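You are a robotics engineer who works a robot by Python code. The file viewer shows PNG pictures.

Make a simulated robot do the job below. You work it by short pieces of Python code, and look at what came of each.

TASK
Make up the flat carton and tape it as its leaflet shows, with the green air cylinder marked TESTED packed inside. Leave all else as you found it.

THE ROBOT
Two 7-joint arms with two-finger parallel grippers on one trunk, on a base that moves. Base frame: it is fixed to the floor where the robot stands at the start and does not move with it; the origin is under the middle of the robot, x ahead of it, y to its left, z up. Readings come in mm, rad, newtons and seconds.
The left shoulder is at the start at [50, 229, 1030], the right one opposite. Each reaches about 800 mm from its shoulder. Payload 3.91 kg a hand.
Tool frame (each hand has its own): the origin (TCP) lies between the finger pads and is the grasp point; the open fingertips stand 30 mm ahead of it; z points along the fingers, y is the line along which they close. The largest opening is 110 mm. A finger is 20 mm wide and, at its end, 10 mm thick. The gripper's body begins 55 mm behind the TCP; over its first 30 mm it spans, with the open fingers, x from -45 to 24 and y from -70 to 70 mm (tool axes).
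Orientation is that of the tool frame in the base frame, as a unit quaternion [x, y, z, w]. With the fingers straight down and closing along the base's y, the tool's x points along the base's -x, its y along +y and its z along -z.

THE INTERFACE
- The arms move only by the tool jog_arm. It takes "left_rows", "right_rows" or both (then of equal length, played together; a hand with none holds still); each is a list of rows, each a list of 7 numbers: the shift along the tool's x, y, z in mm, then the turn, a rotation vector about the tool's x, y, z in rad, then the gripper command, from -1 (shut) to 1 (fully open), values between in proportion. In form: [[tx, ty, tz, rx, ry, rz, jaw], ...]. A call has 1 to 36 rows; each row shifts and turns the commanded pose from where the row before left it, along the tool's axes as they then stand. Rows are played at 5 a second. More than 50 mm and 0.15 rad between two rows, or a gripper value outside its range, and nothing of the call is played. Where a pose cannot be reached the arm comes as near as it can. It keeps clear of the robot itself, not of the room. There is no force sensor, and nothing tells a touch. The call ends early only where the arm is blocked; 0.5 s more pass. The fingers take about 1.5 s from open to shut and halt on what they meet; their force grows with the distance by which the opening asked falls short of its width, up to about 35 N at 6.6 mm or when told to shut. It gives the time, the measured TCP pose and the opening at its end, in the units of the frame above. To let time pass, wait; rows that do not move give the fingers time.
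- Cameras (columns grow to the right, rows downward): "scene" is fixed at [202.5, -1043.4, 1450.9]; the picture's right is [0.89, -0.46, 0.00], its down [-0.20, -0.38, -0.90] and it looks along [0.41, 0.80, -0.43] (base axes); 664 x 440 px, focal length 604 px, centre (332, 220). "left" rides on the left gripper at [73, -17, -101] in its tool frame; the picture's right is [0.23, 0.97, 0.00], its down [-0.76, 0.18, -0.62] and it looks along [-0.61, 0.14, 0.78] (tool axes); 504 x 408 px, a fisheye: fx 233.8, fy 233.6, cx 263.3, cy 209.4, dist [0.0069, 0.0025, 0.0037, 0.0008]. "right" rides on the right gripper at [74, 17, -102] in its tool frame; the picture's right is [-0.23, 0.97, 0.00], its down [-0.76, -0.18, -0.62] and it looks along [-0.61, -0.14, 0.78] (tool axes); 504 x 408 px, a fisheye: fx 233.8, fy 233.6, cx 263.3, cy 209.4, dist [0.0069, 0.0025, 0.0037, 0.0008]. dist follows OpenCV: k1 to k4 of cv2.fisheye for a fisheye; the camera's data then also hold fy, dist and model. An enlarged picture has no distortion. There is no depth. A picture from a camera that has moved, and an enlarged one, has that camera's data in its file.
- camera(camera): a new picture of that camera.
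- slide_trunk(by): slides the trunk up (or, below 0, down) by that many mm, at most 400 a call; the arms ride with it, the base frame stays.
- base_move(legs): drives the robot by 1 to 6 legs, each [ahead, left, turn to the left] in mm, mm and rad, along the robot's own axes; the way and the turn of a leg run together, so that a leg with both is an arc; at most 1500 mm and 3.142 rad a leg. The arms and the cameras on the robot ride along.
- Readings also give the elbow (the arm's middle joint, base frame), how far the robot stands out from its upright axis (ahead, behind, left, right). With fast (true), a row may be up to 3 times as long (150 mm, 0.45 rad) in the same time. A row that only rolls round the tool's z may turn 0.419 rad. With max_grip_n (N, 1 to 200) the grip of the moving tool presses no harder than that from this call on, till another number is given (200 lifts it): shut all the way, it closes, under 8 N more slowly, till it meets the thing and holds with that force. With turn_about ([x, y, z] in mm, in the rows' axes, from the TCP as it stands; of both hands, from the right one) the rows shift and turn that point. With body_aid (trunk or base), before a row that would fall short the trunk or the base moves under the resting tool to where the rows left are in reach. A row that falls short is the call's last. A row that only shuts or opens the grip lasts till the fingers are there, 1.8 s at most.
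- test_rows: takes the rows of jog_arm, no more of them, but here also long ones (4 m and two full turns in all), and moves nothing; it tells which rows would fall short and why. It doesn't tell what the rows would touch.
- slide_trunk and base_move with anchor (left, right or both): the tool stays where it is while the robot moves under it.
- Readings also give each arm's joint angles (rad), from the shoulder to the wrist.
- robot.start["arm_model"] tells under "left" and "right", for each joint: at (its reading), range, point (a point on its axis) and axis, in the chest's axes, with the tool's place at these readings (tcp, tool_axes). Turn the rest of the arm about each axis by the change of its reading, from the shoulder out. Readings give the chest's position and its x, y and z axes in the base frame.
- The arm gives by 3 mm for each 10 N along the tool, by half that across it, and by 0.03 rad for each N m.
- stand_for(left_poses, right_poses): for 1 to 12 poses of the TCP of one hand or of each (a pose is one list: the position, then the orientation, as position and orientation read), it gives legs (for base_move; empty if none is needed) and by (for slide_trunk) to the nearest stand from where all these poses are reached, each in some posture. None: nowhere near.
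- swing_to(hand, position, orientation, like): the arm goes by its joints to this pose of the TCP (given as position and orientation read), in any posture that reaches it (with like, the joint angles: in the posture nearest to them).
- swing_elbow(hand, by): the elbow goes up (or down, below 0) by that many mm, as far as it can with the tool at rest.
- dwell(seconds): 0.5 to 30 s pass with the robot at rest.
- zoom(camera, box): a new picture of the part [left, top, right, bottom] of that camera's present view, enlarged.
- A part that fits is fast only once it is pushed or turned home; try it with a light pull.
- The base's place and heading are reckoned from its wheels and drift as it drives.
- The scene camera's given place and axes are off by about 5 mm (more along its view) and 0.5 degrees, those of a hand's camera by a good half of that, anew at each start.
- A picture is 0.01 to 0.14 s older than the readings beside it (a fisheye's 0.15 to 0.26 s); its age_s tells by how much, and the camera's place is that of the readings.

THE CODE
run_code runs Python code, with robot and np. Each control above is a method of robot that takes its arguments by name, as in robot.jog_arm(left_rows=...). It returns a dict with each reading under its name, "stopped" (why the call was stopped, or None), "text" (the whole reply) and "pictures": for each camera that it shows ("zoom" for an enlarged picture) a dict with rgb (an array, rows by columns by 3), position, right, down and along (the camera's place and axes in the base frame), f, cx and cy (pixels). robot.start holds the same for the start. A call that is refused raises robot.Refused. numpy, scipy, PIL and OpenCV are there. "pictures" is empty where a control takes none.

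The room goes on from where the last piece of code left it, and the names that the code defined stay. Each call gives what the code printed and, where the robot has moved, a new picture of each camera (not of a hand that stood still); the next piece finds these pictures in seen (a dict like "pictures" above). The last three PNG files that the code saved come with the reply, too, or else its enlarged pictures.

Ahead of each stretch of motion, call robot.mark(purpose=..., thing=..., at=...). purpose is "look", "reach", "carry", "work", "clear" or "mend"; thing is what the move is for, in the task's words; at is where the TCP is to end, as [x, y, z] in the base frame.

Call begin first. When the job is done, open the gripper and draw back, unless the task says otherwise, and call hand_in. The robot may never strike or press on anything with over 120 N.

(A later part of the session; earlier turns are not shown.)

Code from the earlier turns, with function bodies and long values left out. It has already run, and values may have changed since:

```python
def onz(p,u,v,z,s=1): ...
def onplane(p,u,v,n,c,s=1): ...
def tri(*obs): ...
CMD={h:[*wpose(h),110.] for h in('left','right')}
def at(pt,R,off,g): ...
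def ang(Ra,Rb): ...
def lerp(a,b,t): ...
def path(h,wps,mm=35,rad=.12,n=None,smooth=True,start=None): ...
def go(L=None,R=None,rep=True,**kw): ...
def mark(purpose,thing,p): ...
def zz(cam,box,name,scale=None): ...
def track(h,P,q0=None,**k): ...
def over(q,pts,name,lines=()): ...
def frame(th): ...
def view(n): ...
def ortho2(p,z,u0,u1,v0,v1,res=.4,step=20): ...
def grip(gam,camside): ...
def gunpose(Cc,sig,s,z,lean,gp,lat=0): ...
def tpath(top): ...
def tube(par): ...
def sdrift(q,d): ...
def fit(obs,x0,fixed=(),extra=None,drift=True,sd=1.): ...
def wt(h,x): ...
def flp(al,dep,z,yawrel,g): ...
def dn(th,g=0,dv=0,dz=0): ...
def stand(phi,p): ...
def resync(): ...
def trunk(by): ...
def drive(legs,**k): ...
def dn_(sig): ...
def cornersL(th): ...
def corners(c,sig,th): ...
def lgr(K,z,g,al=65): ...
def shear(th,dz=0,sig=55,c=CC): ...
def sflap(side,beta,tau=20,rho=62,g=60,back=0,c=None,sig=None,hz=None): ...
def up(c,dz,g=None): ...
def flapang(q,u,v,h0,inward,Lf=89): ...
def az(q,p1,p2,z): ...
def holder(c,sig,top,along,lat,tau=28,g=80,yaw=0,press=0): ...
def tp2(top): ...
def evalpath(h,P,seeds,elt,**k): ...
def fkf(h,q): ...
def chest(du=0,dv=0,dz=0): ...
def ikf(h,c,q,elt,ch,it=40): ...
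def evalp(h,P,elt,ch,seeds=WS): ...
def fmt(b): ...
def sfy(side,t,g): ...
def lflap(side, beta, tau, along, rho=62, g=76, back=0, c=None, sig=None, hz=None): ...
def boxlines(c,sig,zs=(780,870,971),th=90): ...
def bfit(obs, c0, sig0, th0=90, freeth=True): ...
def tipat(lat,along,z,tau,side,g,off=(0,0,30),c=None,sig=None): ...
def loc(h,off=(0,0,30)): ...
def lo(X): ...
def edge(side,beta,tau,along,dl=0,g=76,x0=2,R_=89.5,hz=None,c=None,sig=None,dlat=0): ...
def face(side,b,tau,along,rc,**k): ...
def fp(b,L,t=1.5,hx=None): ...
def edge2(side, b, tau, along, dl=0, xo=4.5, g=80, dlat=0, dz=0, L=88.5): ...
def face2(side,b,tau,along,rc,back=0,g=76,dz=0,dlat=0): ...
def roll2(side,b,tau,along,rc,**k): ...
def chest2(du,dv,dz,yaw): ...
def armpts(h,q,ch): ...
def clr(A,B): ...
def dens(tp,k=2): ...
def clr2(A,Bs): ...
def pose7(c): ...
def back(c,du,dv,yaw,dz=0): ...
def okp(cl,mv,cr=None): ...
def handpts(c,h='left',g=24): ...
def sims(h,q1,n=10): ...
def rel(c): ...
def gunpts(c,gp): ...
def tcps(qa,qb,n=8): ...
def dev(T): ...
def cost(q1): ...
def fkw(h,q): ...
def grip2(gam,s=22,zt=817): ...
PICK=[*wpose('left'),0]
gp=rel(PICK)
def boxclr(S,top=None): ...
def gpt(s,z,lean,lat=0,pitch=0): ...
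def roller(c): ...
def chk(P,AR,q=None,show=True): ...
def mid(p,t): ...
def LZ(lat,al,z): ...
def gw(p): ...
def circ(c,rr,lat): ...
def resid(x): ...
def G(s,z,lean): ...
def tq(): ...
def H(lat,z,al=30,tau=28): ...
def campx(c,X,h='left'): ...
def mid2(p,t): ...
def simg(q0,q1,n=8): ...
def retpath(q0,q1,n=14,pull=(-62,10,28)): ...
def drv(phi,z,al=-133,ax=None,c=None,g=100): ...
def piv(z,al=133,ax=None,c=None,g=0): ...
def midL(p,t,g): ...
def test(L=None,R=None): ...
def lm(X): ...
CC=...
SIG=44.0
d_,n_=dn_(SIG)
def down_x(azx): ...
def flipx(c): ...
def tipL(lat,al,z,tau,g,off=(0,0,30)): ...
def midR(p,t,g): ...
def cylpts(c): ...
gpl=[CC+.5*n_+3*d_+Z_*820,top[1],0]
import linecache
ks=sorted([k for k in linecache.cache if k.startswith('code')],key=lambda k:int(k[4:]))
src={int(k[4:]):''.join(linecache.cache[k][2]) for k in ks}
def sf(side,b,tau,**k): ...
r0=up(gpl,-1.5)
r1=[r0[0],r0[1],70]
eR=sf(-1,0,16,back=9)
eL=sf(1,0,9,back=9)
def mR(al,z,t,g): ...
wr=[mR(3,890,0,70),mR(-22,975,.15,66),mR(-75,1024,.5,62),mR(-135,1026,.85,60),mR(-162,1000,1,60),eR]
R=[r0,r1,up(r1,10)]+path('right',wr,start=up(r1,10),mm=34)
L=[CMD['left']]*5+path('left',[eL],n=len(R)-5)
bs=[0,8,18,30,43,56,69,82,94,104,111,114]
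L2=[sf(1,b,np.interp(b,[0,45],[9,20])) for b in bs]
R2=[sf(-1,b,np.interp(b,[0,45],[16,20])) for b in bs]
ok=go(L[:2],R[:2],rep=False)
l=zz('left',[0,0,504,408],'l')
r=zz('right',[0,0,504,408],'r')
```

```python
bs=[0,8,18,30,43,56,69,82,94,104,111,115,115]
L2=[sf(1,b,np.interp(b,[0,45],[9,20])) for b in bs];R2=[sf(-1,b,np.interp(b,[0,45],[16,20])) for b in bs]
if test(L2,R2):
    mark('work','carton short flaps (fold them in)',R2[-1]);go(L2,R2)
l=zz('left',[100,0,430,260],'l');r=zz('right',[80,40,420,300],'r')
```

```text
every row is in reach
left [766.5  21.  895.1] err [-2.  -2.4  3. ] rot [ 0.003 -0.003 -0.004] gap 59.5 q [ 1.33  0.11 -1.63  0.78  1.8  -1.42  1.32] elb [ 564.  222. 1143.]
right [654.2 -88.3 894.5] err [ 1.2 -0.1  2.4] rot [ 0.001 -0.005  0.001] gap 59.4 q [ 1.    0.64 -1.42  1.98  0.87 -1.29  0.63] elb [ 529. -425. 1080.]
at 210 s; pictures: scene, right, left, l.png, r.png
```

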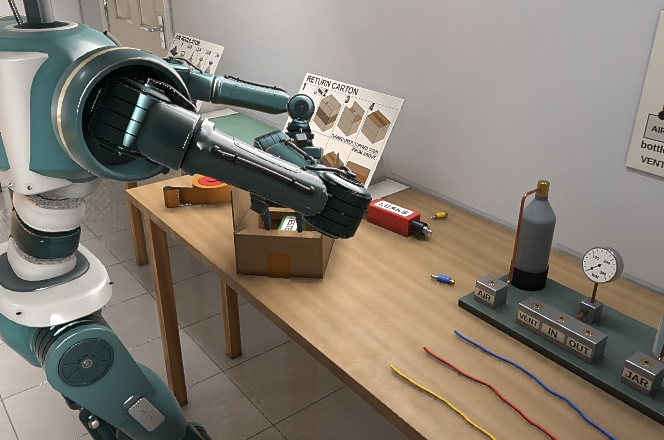

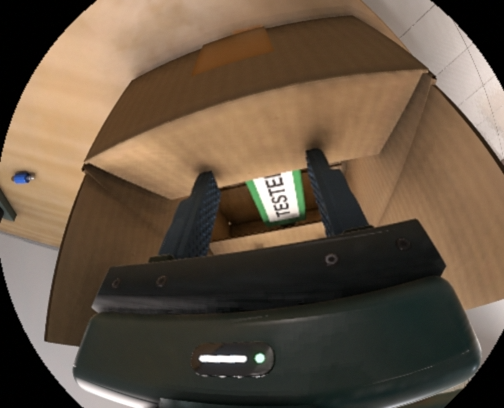

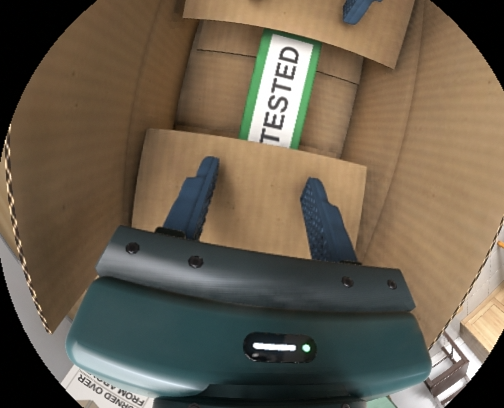

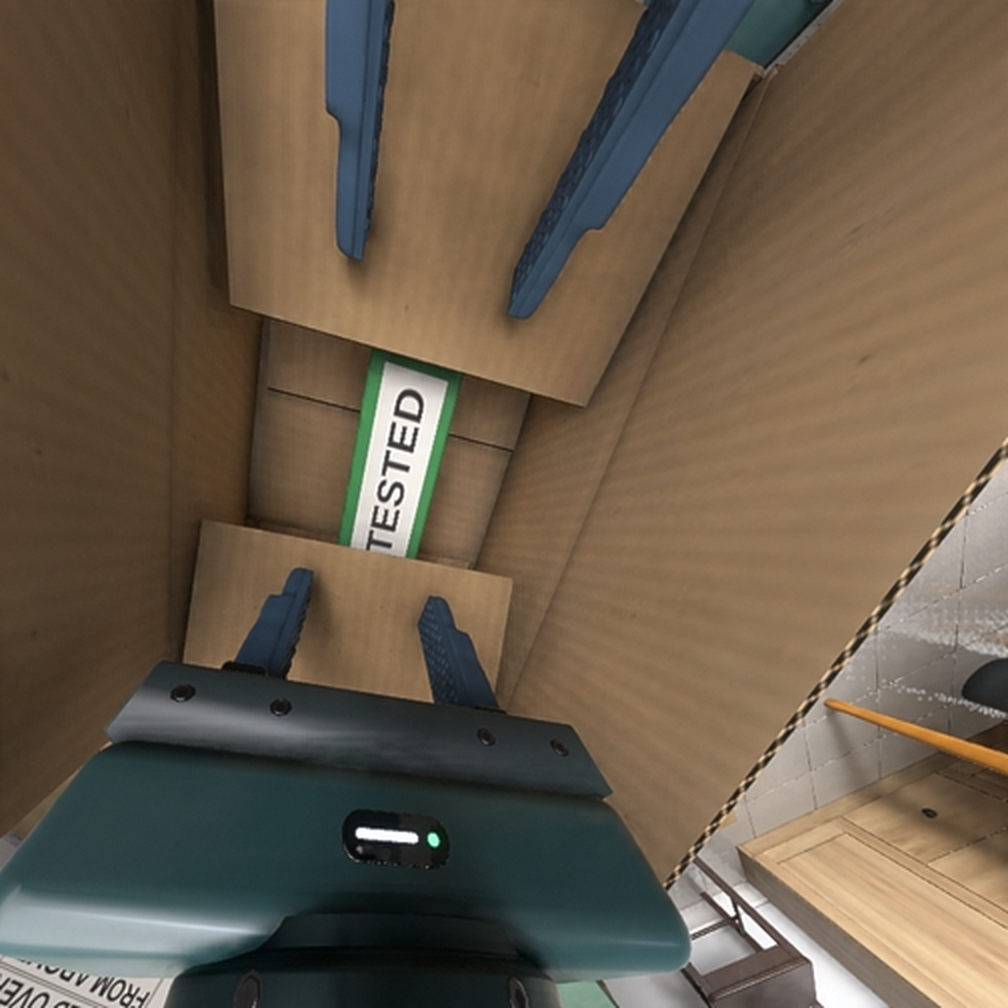

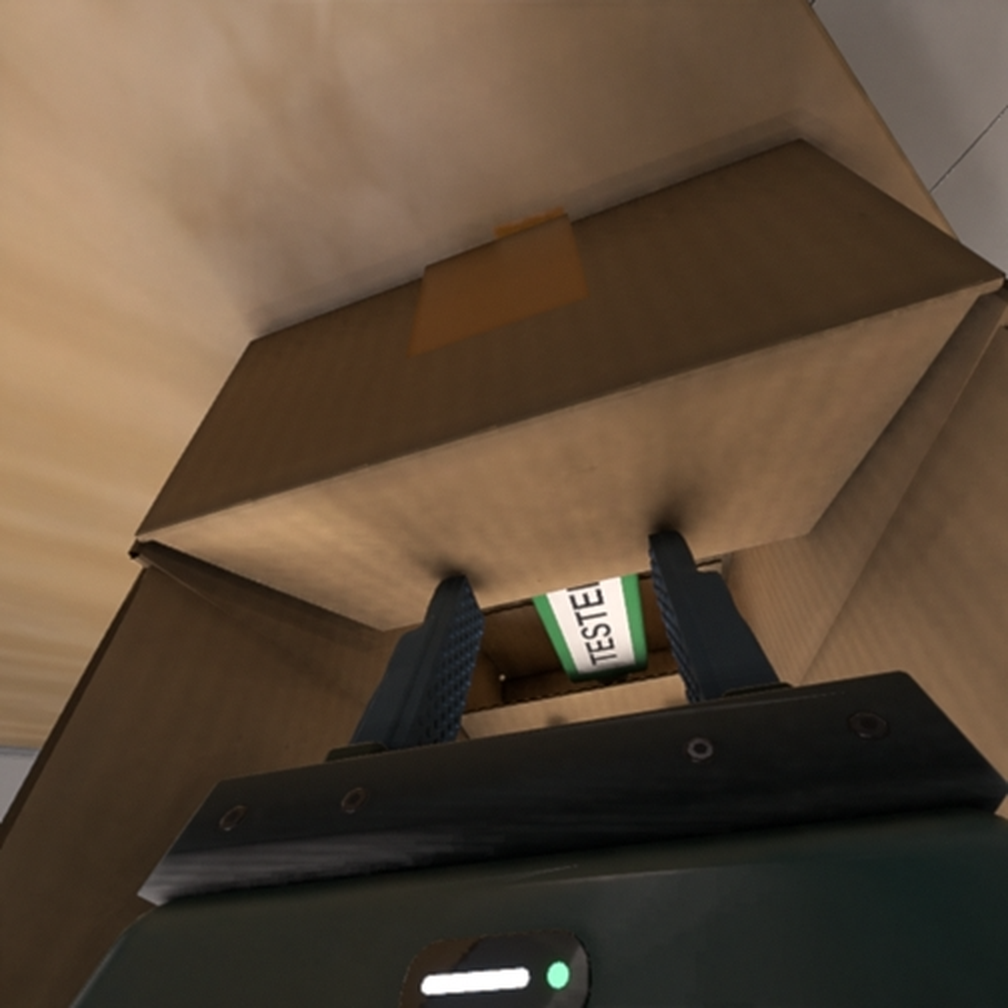

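```python
X,e=tri((l,232,303),(r,390,630));print(lo(X),e)
X,e=tri((l,585,406),(r,811,535));print(lo(X),e)
for p in((201,521),(514,578)):
    for z in(846,850,854): print(lo(onz(l,*p,z)),end=' ')
    print()
print(lo(onz(r,1003,277,882)),lo(onz(r,135,540,882)),lo(onz(r,801,139,781)),lo(onz(r,252,341,781)))
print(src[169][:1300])
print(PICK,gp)
```

```text
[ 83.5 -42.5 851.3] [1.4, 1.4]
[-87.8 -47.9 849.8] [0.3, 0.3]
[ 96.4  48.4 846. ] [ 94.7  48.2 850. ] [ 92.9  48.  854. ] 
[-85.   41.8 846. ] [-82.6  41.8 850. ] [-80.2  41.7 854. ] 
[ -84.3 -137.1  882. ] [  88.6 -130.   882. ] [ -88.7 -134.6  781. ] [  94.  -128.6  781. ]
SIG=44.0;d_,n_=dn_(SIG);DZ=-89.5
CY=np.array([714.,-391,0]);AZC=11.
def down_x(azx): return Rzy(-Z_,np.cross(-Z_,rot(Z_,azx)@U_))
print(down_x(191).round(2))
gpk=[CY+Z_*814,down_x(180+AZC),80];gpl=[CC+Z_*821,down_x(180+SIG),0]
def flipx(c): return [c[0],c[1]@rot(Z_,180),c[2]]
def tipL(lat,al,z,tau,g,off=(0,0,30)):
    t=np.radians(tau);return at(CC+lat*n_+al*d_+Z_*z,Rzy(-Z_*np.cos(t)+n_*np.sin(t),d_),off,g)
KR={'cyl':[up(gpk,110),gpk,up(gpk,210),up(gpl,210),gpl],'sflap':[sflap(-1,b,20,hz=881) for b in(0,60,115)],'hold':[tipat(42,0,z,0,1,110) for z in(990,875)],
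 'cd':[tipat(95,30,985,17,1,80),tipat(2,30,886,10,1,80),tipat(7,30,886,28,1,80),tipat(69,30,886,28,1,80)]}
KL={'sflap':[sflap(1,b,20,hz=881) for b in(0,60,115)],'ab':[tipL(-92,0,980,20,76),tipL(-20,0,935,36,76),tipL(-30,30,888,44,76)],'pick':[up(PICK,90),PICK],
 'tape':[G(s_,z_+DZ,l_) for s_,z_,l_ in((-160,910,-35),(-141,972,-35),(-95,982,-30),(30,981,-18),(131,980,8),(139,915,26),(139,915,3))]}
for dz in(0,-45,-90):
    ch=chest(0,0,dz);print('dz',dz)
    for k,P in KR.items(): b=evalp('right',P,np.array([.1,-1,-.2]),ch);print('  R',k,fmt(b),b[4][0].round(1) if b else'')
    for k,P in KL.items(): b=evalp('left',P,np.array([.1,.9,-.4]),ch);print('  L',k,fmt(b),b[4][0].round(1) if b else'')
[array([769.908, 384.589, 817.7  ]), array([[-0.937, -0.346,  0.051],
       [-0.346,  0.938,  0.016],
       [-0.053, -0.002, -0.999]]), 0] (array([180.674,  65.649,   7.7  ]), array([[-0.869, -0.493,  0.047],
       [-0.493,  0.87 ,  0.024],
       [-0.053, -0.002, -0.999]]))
at 210 s; pictures: none, as the robot has not moved
```

```python
bs=[120,122,116,102,86,70,56]
L1=[sf(1,b,20) for b in bs];R1=[sf(-1,b,20) for b in bs]
eL=tipL(-90.5,25,986,20,60);eR=tipat(42,0,950,3,1,110)
def mid(a,b,t,lat,al,z,g): return at(LZ(lat,al,z),lerp(a,b,t)[1],[0,0,30],g)
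wl=[mid(L1[-1],eL,.1,-6,88,960,60),mid(L1[-1],eL,.4,-40,80,998,60),mid(L1[-1],eL,.8,-80,45,1001,60),eL]
wr=[mid(R1[-1],eR,.1,3,-74,950,66),mid(R1[-1],eR,.4,8,-42,964,82),mid(R1[-1],eR,.8,24,-10,960,102),eR]
n=14
L=path('left',wl,start=L1[-1],n=n);R=path('right',wr,start=R1[-1],n=n)
test(L1+L,R1+R);qL=track('left',L1+L);qR=track('right',R1+R)
for a,b in zip(L,R):
    fa=[lo(a[0]+a[1]@[0,y*(a[2]/2+10),30]) for y in(-1,1)];fb=[lo(b[0]+b[1]@[0,y*(b[2]/2+10),30]) for y in(-1,1)]
    print(fa[0].round(),fa[1].round(),'|',fb[0].round(),fb[1].round(),round(clr(handpts(a,'left',60),handpts(b,'right',b[2]))))
print(max(ang(a[1],b[1]) for a,b in zip(L,L[1:])),max(ang(a[1],b[1]) for a,b in zip(R,R[1:])))
```

```text
every row is in reach
track err 0.0 min margin 0.48 [ 1.54  0.69 -1.63  2.03  1.35 -1.2   0.5 ] elbow [ 503.  384. 1211.]
track err 0.0 min margin 0.42 [ 1.37  0.32 -1.43  1.38  1.42 -1.59 -1.22] elbow [ 596. -331. 1163.]
[ 36.  83. 953.] [-44.  91. 950.] | [ 44. -72. 946.] [-39. -81. 944.] 105
[ 29.  80. 971.] [-49.  98. 966.] | [ 47. -60. 955.] [-39. -80. 952.] 97
[ 20.  76. 985.] [-56. 101. 977.] | [ 48. -47. 961.] [-39. -78. 957.] 91
[  9.  69. 996.] [-63. 103. 986.] | [ 49. -33. 964.] [-38. -75. 960.] 88
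[  -2.   62. 1002.] [-69. 104. 991.] | [ 49. -20. 967.] [-35. -73. 961.] 77
[ -12.   54. 1004.] [-74. 103. 993.] | [ 49.  -7. 967.] [-32. -72. 961.] 60
[ -22.   45. 1005.] [-78. 101. 993.] | [ 49.   5. 967.] [-27. -71. 960.] 47
[ -33.   36. 1005.] [-82.  98. 994.] | [ 47.  16. 966.] [-21. -70. 960.] 38
[ -45.   26. 1006.] [-86.  94. 995.] | [ 46.  27. 966.] [-15. -69. 959.] 36
[ -56.   17. 1005.] [-90.  89. 996.] | [ 44.  37. 964.] [ -7. -69. 958.] 42
[ -66.    9. 1005.] [-92.  84. 997.] | [ 43.  46. 963.] [  3. -68. 958.] 53
[ -75.    1. 1002.] [-92.  79. 997.] | [ 42.  54. 960.] [ 15. -67. 956.] 67
[-83.  -7. 995.] [-92.  72. 992.] | [ 42.  60. 956.] [ 28. -66. 954.] 77
[-90. -15. 986.] [-90.  65. 986.] | [ 42.  65. 950.] [ 42. -65. 950.] 84
0.12057446749645721 0.11376040623091593
at 210 s; pictures: scene
```

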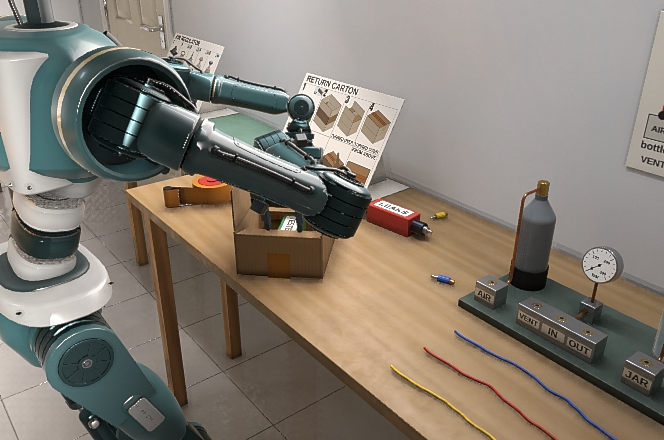

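```python
wl=[mid(L1[-1],eL,.1,-8,92,963,60),mid(L1[-1],eL,.4,-50,88,1000,60),mid(L1[-1],eL,.8,-87,52,1001,60),eL]
L=path('left',wl,start=L1[-1],n=n)
print(min(clr(handpts(a,'left',60),handpts(b,'right',b[2])) for a,b in zip(L,R)))
if test(L1+L,R1+R):
    ok=go(L1[:2],R1[:2],rep=False)
    mark('reach','carton long flap (left), short flaps (right holds them down)',L[-1])
    if ok: go(L1[2:]+L,R1[2:]+R)
s=zz('scene',[200,110,400,310],'s');l=zz('left',[130,40,430,280],'l');r=zz('right',[60,20,440,300],'r')
print(loc('left'),loc('right'))
```

```text
45.71659675189109
every row is in reach
left [ 654.4   56.1 1014.6] err [-2.6 -1.7  0.4] rot [ 0.002 -0.003 -0.005] gap 59.5 q [ 1.57  0.69 -1.65  2.04  1.36 -1.2   0.51] elb [ 504.  378. 1212.]
right [738.  -64.1 980.1] err [-1.2 -0.8  0.1] rot [0.008 0.002 0.006] gap 109.9 q [ 1.38  0.33 -1.44  1.39  1.44 -1.58 -1.23] elb [ 598. -332. 1164.]
[-91.   22.  986.4] [ 41.4  -1.3 950.2]
at 215 s; pictures: scene, right, left, s.png, l.png, r.png
```

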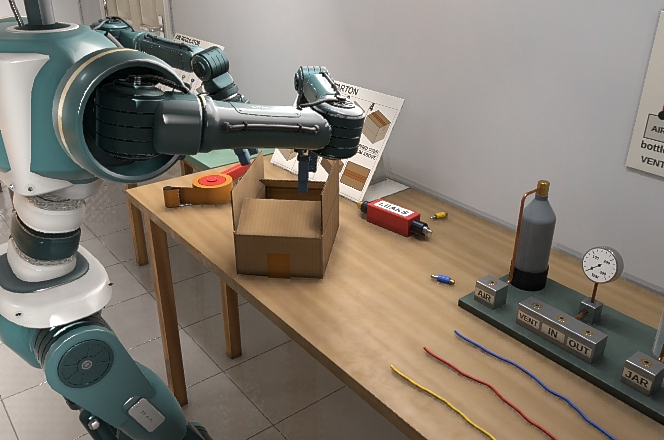

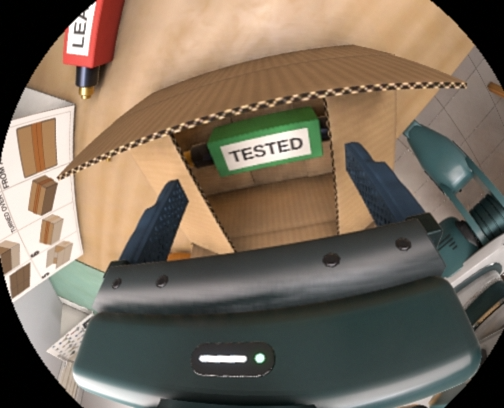

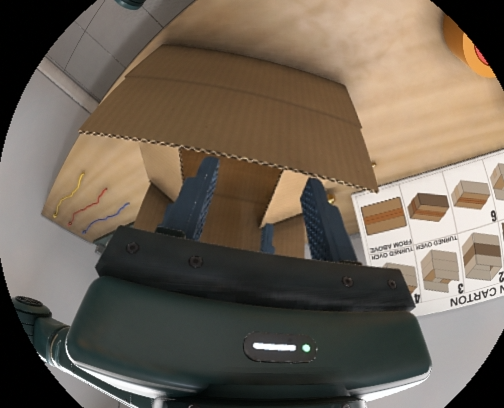

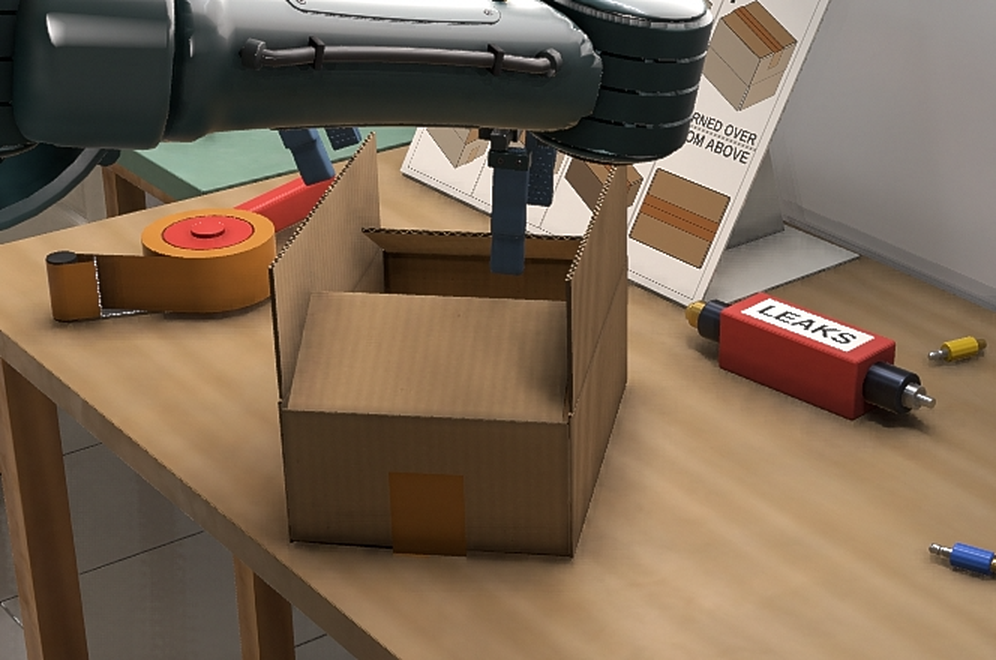

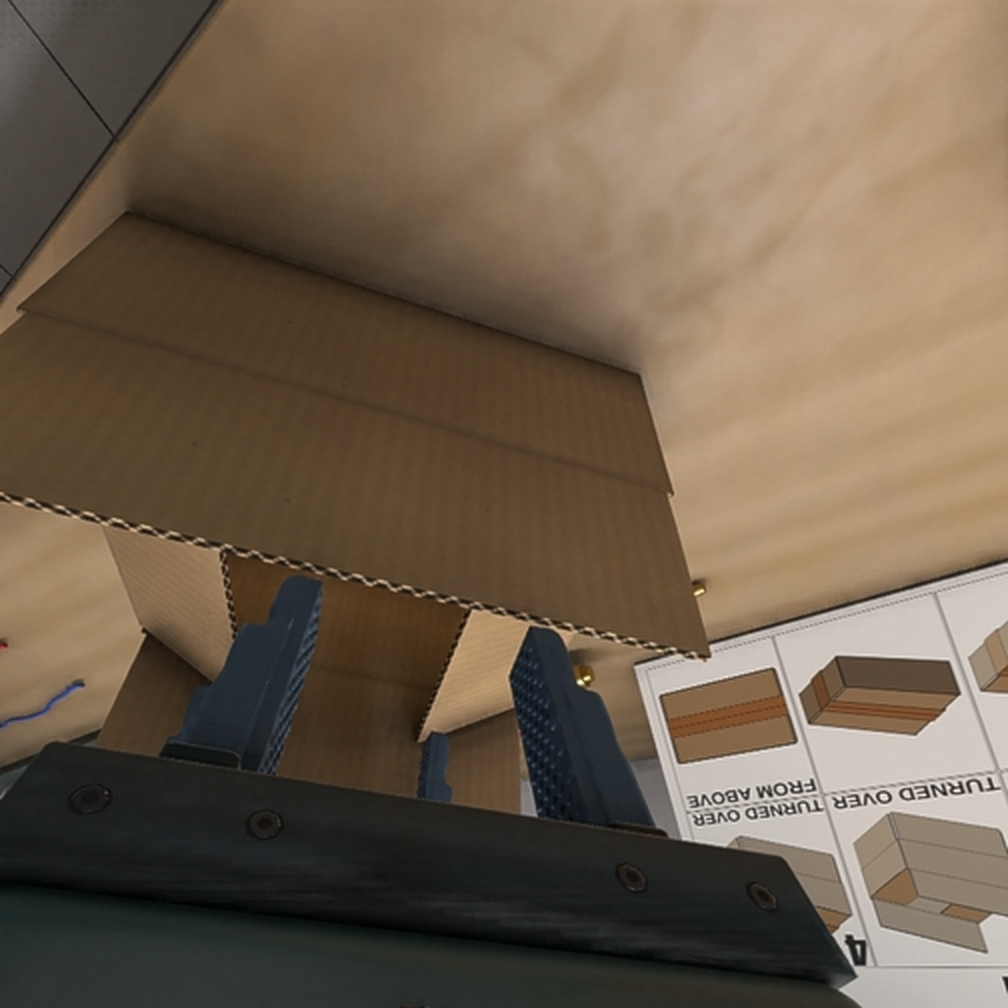

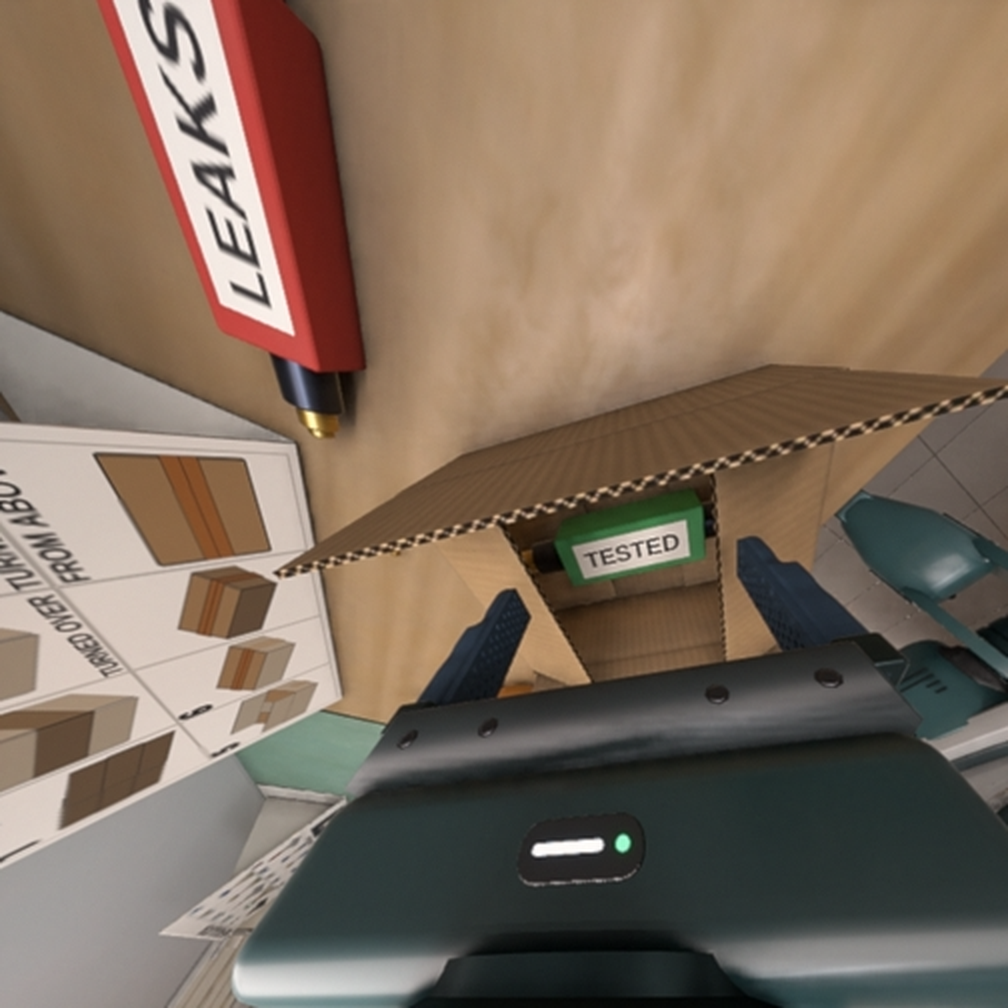

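```python
x=bfit([(l,130,211,'B',780,3,-3),(l,640,373,'A',780,3,-3),(l,18,309,'B',883,3,-3),(l,675,495,'A',883,3,-3),(r,463,454,'D',780,-3,3),(r,769,365,'C',780,-3,3),
 (s,289,541,'B',780,3,-3),(s,573,557,'C',780,-3,3),(s,627,383,'D',780,-3,3)],CC,SIG,92)
print('centre',lo(np.r_[x[:2],0]))
S_=sdrift(s,x[4:8])
for nm,ob in dict(Atop=[(l,708,657),(S_,375,134)],Dtop=[(r,279,573),(S_,621,160)],farflapD=[(l,420,739),(S_,582,238)]).items():
    X,e=tri(*ob);print(nm,lo(X),e)
for z in(972,974,976):
    print(z,'AB',[lo(onz(l,*p,z)) for p in((0,496),(300,565),(540,619),(708,657))],'CD',[lo(onz(r,*p,z)) for p in((279,573),(600,495),(1000,393))])
for z in(925,932):
    print(z,[lo(onz(r,*p,z)) for p in((503,525),(588,680),(713,475),(727,655))],[lo(onz(l,*p,z)) for p in((225,552),(236,636),(468,610),(420,739))])
print([lo(onplane(S_,*p,n_,CC@n_+y_)) for p,y_ in(((312,292),-87),((364,230),-87),((272,266),-91.5),((375,134),-91.5),((568,277),91.5))])
over(l,[wt('left',[x_,y_,30]) for x_ in(-10,10) for y_ in(-35,35)],'l')
```

```text
[708.5 -31.4  43.4  93.6  -2.4   2.6   0.3   1.4] [6.9 3.  6.1 2.5 2.7 6.4 4.9 1.6 1. ]
centre [-0.8  0.   0. ]
Atop [-89.9 120.  972.4] [0.5, 0.5]
Dtop [ 81.4 179.7 939.9] [0.4, 0.4]
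farflapD [ 72.6  50.6 932.1] [2.3, 2.3]
972 AB [array([-94.1, -98.8, 972. ]), array([-91.8, -17. , 972. ]), array([-90.2,  59.8, 972. ]), array([-88.8, 121.1, 972. ])] CD [array([ 91. , 133.3, 972. ]), array([ 90.7,  -2.6, 972. ]), array([  91.7, -120.7,  972. ])]
974 AB [array([-96.2, -97.1, 974. ]), array([-93.9, -16.7, 974. ]), array([-92.3,  58.9, 974. ]), array([-90.9, 119.1, 974. ])] CD [array([ 91.6, 130.4, 974. ]), array([ 91.3,  -2.9, 974. ]), array([  92.3, -118.7,  974. ])]
976 AB [array([-98.2, -95.3, 976. ]), array([-95.9, -16.3, 976. ]), array([-94.4,  57.9, 976. ]), array([-93. , 117.1, 976. ])] CD [array([ 92.2, 127.6, 976. ]), array([ 91.9,  -3.2, 976. ]), array([  92.9, -116.8,  976. ])]
925 [array([ 74.1,  58.6, 925. ]), array([-61.4,  55.6, 925. ]), array([ 73.7, -50.7, 925. ]), array([-57.1, -57.1, 925. ])] [array([-41.8, -56.5, 925. ]), array([ 15.3, -56.7, 925. ]), array([-37.3,  49.6, 925. ]), array([ 90.3,  54.2, 925. ])]
932 [array([ 76.3,  55. , 932. ]), array([-53. ,  52.2, 932. ]), array([ 75.9, -49.2, 932. ]), array([-48.9, -55.3, 932. ])] [array([-49.1, -53.9, 932. ]), array([  5.6, -54.1, 932. ]), array([-44.8,  47.7, 932. ]), array([ 77.3,  52.1, 932. ])]
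[array([-87. , -66.5, 929.9]), array([-87. ,  66. , 919.4]), array([ -91.5, -129.8,  975. ]), array([-91.5, 125.2, 970. ]), array([  91.5, -132.8,  981.3])]
at 215 s; pictures: l.png
```

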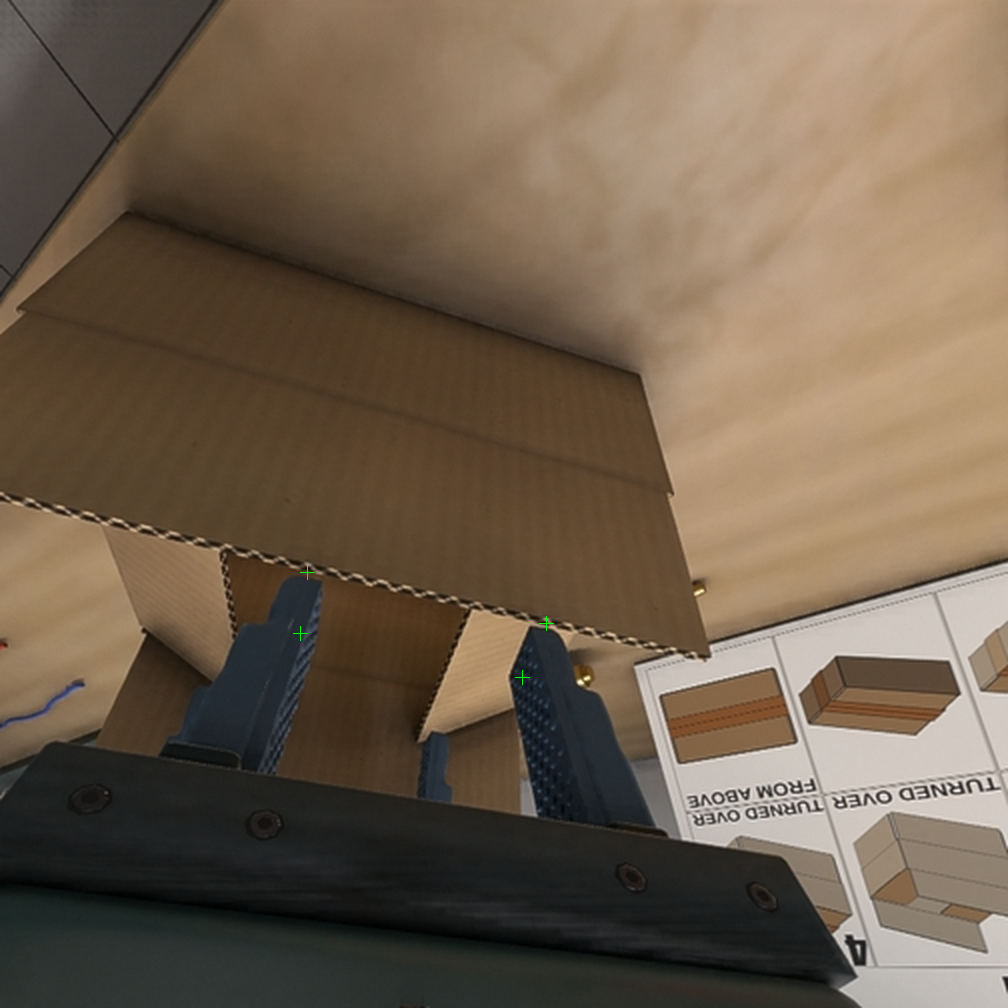

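```python
def eL_(b,tau,dl,al=25,g=60,xo=-2,L=90,**k): return flipx(edge2(-1,b,tau,al,dl,xo=xo,g=g,L=L,**k))
R=[tipat(43+3*t,1,z,3,1,110) for t,z in zip(np.linspace(0,1,7),(940,928,913,898,886,879,876))]
mark('work','carton short flaps (hold them down)',R[-1])
L=[CMD['left']]*4+[eL_(.8,20,-8),eL_(.8,20,-4),eL_(.8,20,0)]
L2=[eL_(1.2,20,2.5),eL_(3,20,4)]+[eL_(b,np.interp(b,[7,20,55],[20,21,36]),np.interp(b,[7,20,40,55],[4,4,2.5,1.5])) for b in(6,10,15,21,27,33,39,45,51,56)]
if test(L+L2,R):
    ok=go(L,R)
    mark('work','carton long flap (fold)',L2[-1])
    if ok: go(L2)
s=zz('scene',[220,120,380,290],'s');l=zz('left',[110,40,430,280],'l');r=zz('right',[60,20,440,300],'r')
print(loc('left'),loc('right'))
```

```text
every row is in reach
left [ 652.4   58.6 1002.2] err [-2.2 -1.7  0.7] rot [-0.    -0.002 -0.002] gap 59.5 q [ 1.54  0.7  -1.66  2.04  1.33 -1.18  0.52] elb [ 504.  385. 1209.]
right [741.1 -65.7 907.2] err [-1.7 -0.2  1.2] rot [0.011 0.003 0.002] gap 110.0 q [ 1.27  0.31 -1.49  1.31  1.35 -1.46 -1.28] elb [ 590. -326. 1128.]
left [697.6  10.5 962.7] err [-2.5 -2.7  4.5] rot [-0.001 -0.002 -0.005] gap 59.6 q [ 1.36  0.62 -1.66  1.93  1.   -0.88  0.59] elb [ 510.  366. 1161.]
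right [741.1 -65.7 907.2] err [-1.7 -0.2  1.2] rot [0.011 0.003 0.002] gap 110.0 q [ 1.26  0.31 -1.49  1.31  1.35 -1.46 -1.28] elb [ 590. -326. 1128.]
[-20.8  21.3 938.5] [ 44.6  -0.2 877.3]
at 220 s; pictures: scene, right, left, s.png, l.png, r.png
```

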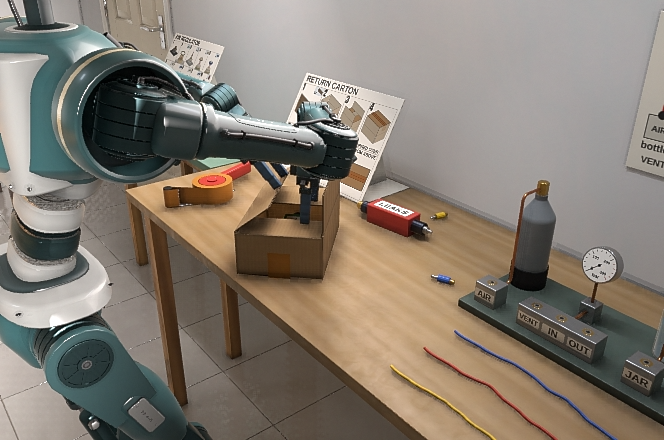

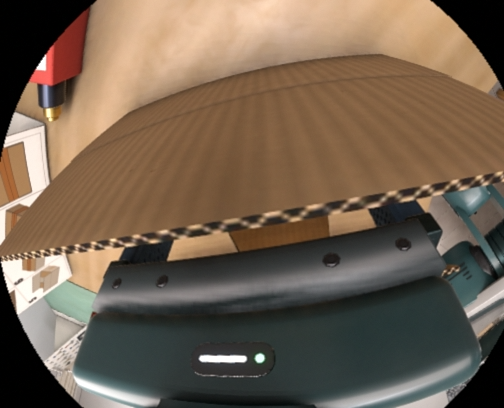

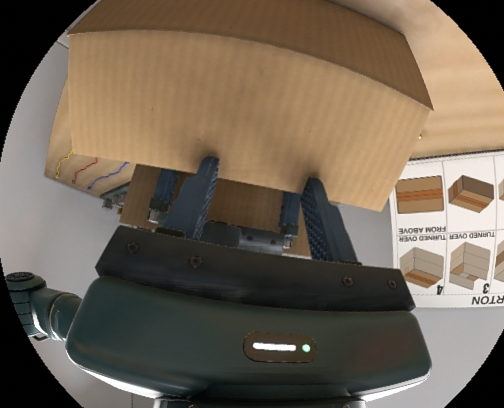

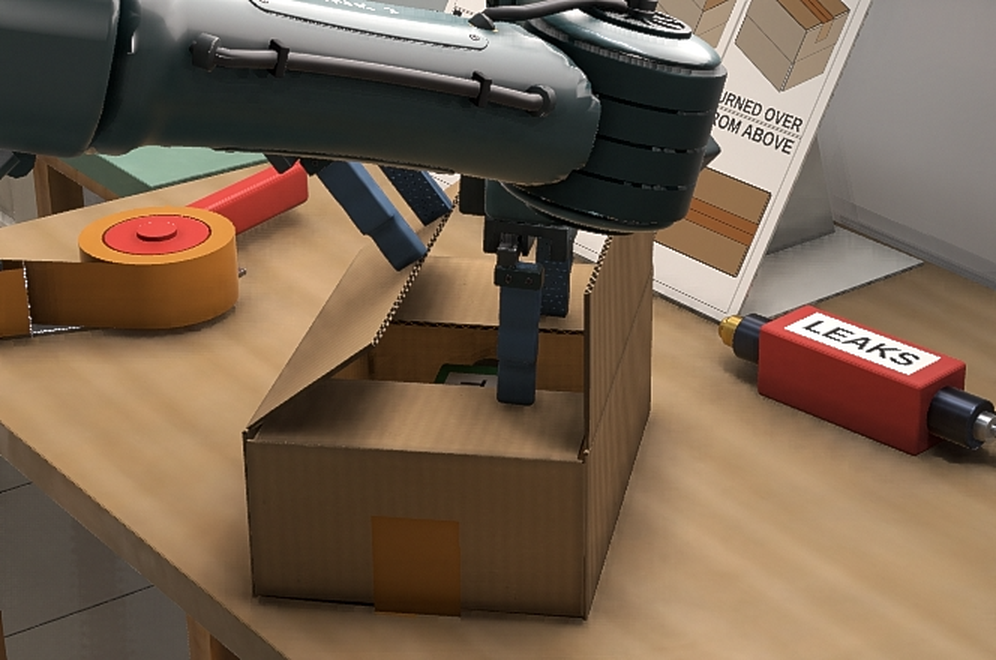

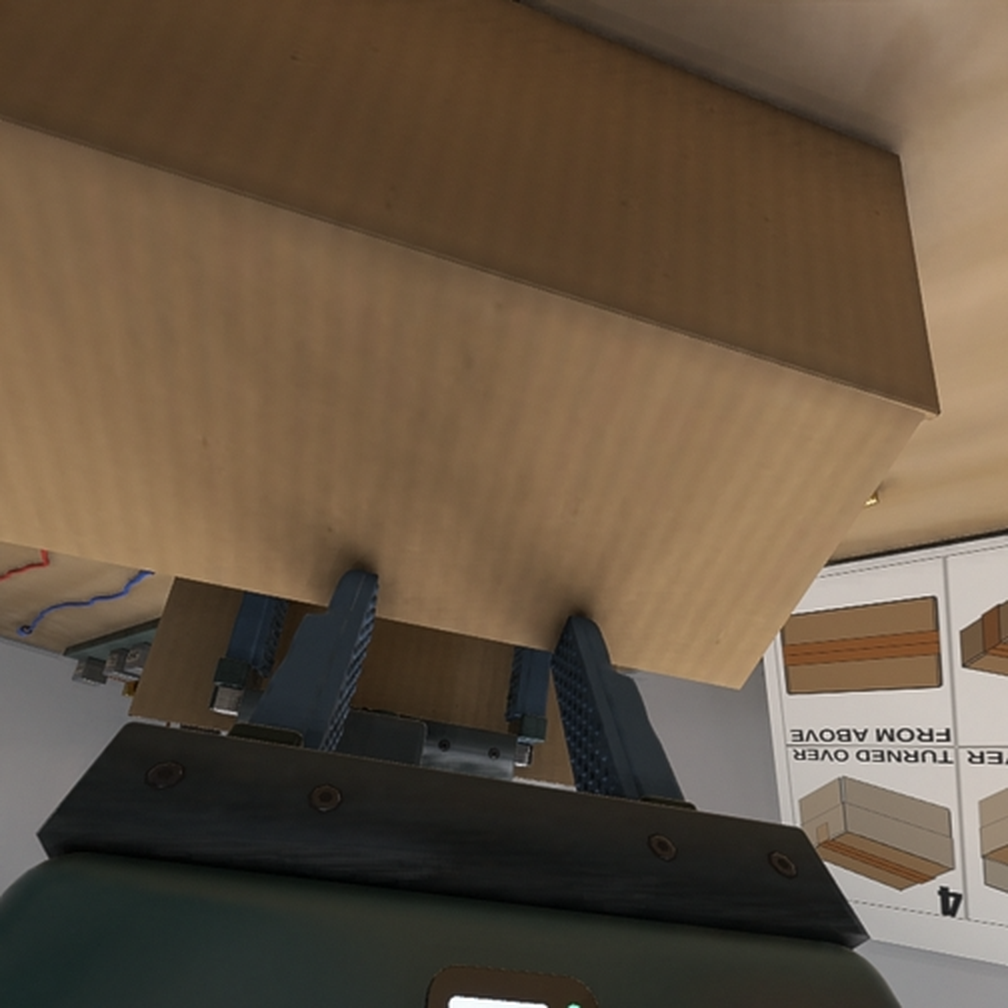

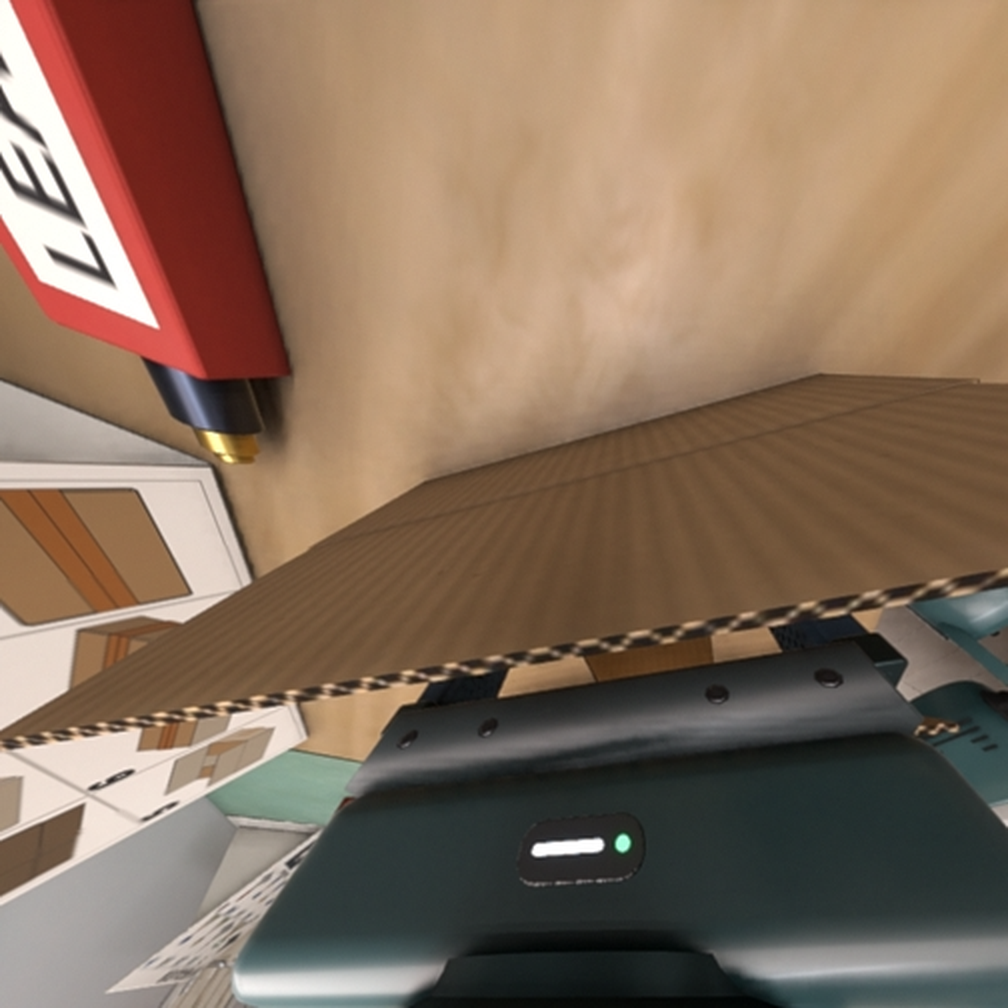

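```python
def fL_(b,tau,rc,al=25,g=60,**k): return flipx(face2(-1,b,tau,al,rc,g=g,**k))
L=[fL_(b,np.interp(b,[56,90],[36.5,46]),np.interp(b,[56,78,90],[77,62,59]),dz=-np.interp(b,[56,90],[0.5,4.5])) for b in(59,63,68,73,78,83,87,90)]
print(lo(CMD['left'][0]+CMD['left'][1]@[10,0,30]),[lo(c[0]+c[1]@[10,0,30]) for c in L])
k=dict(xo=-2,L=90.3)
hov=edge2(1,0,17,30,-11,**k)
R=[CMD['right']]*7+path('right',[tipat(46,1,930,3,1,106),tipat(50,9,975,8,1,96),tipat(69,21,993,14,1,86),hov],mm=24)
if test(L,R):
    mark('work','carton long flap (fold shut)',L[-1])
    ok=go(L[:7],R[:7],rep=False)
    mark('reach','carton second long flap',hov)
    if ok: go(L[7:],R[7:])
s=zz('scene',[220,120,380,290],'s');l=zz('left',[110,40,430,280],'l');r=zz('right',[130,60,430,260],'r')
print(loc('left',(10,0,30)),loc('right'))
over(r,[wt('right',[x_,y_,30]) for x_ in(-10,10) for y_ in(-40,40)],'r')
```

```text
[-29.2  25.  928. ] [array([-28.3,  25. , 923. ]), array([-28.1,  25. , 916.8]), array([-28.5,  25. , 909.3]), array([-29.6,  25. , 902.1]), array([-31.4,  25. , 895.3]), array([-31.6,  25. , 889.2]), array([-32.2,  25. , 884.5]), array([-32.7,  25. , 881. ])]
every row is in reach
left [692.8  16.6 912.6] err [-1.3 -2.9  3.6] rot [-0.004 -0.006 -0.006] gap 59.7 q [ 1.14  0.7  -1.65  1.92  0.64 -0.66  0.7 ] elb [ 478.  384. 1116.]
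right [ 801.2  -86.2 1014.4] err [-1.6 -0.3  1. ] rot [0.006 0.002 0.005] gap 79.7 q [ 1.41  0.25 -1.31  0.93  1.62 -1.66 -1.6 ] elb [ 605. -313. 1177.]
[-31.3  22.  884.7] [ 94.1  28.7 985.8]
at 224 s; pictures: scene, right, left, s.png, l.png, r.png
```

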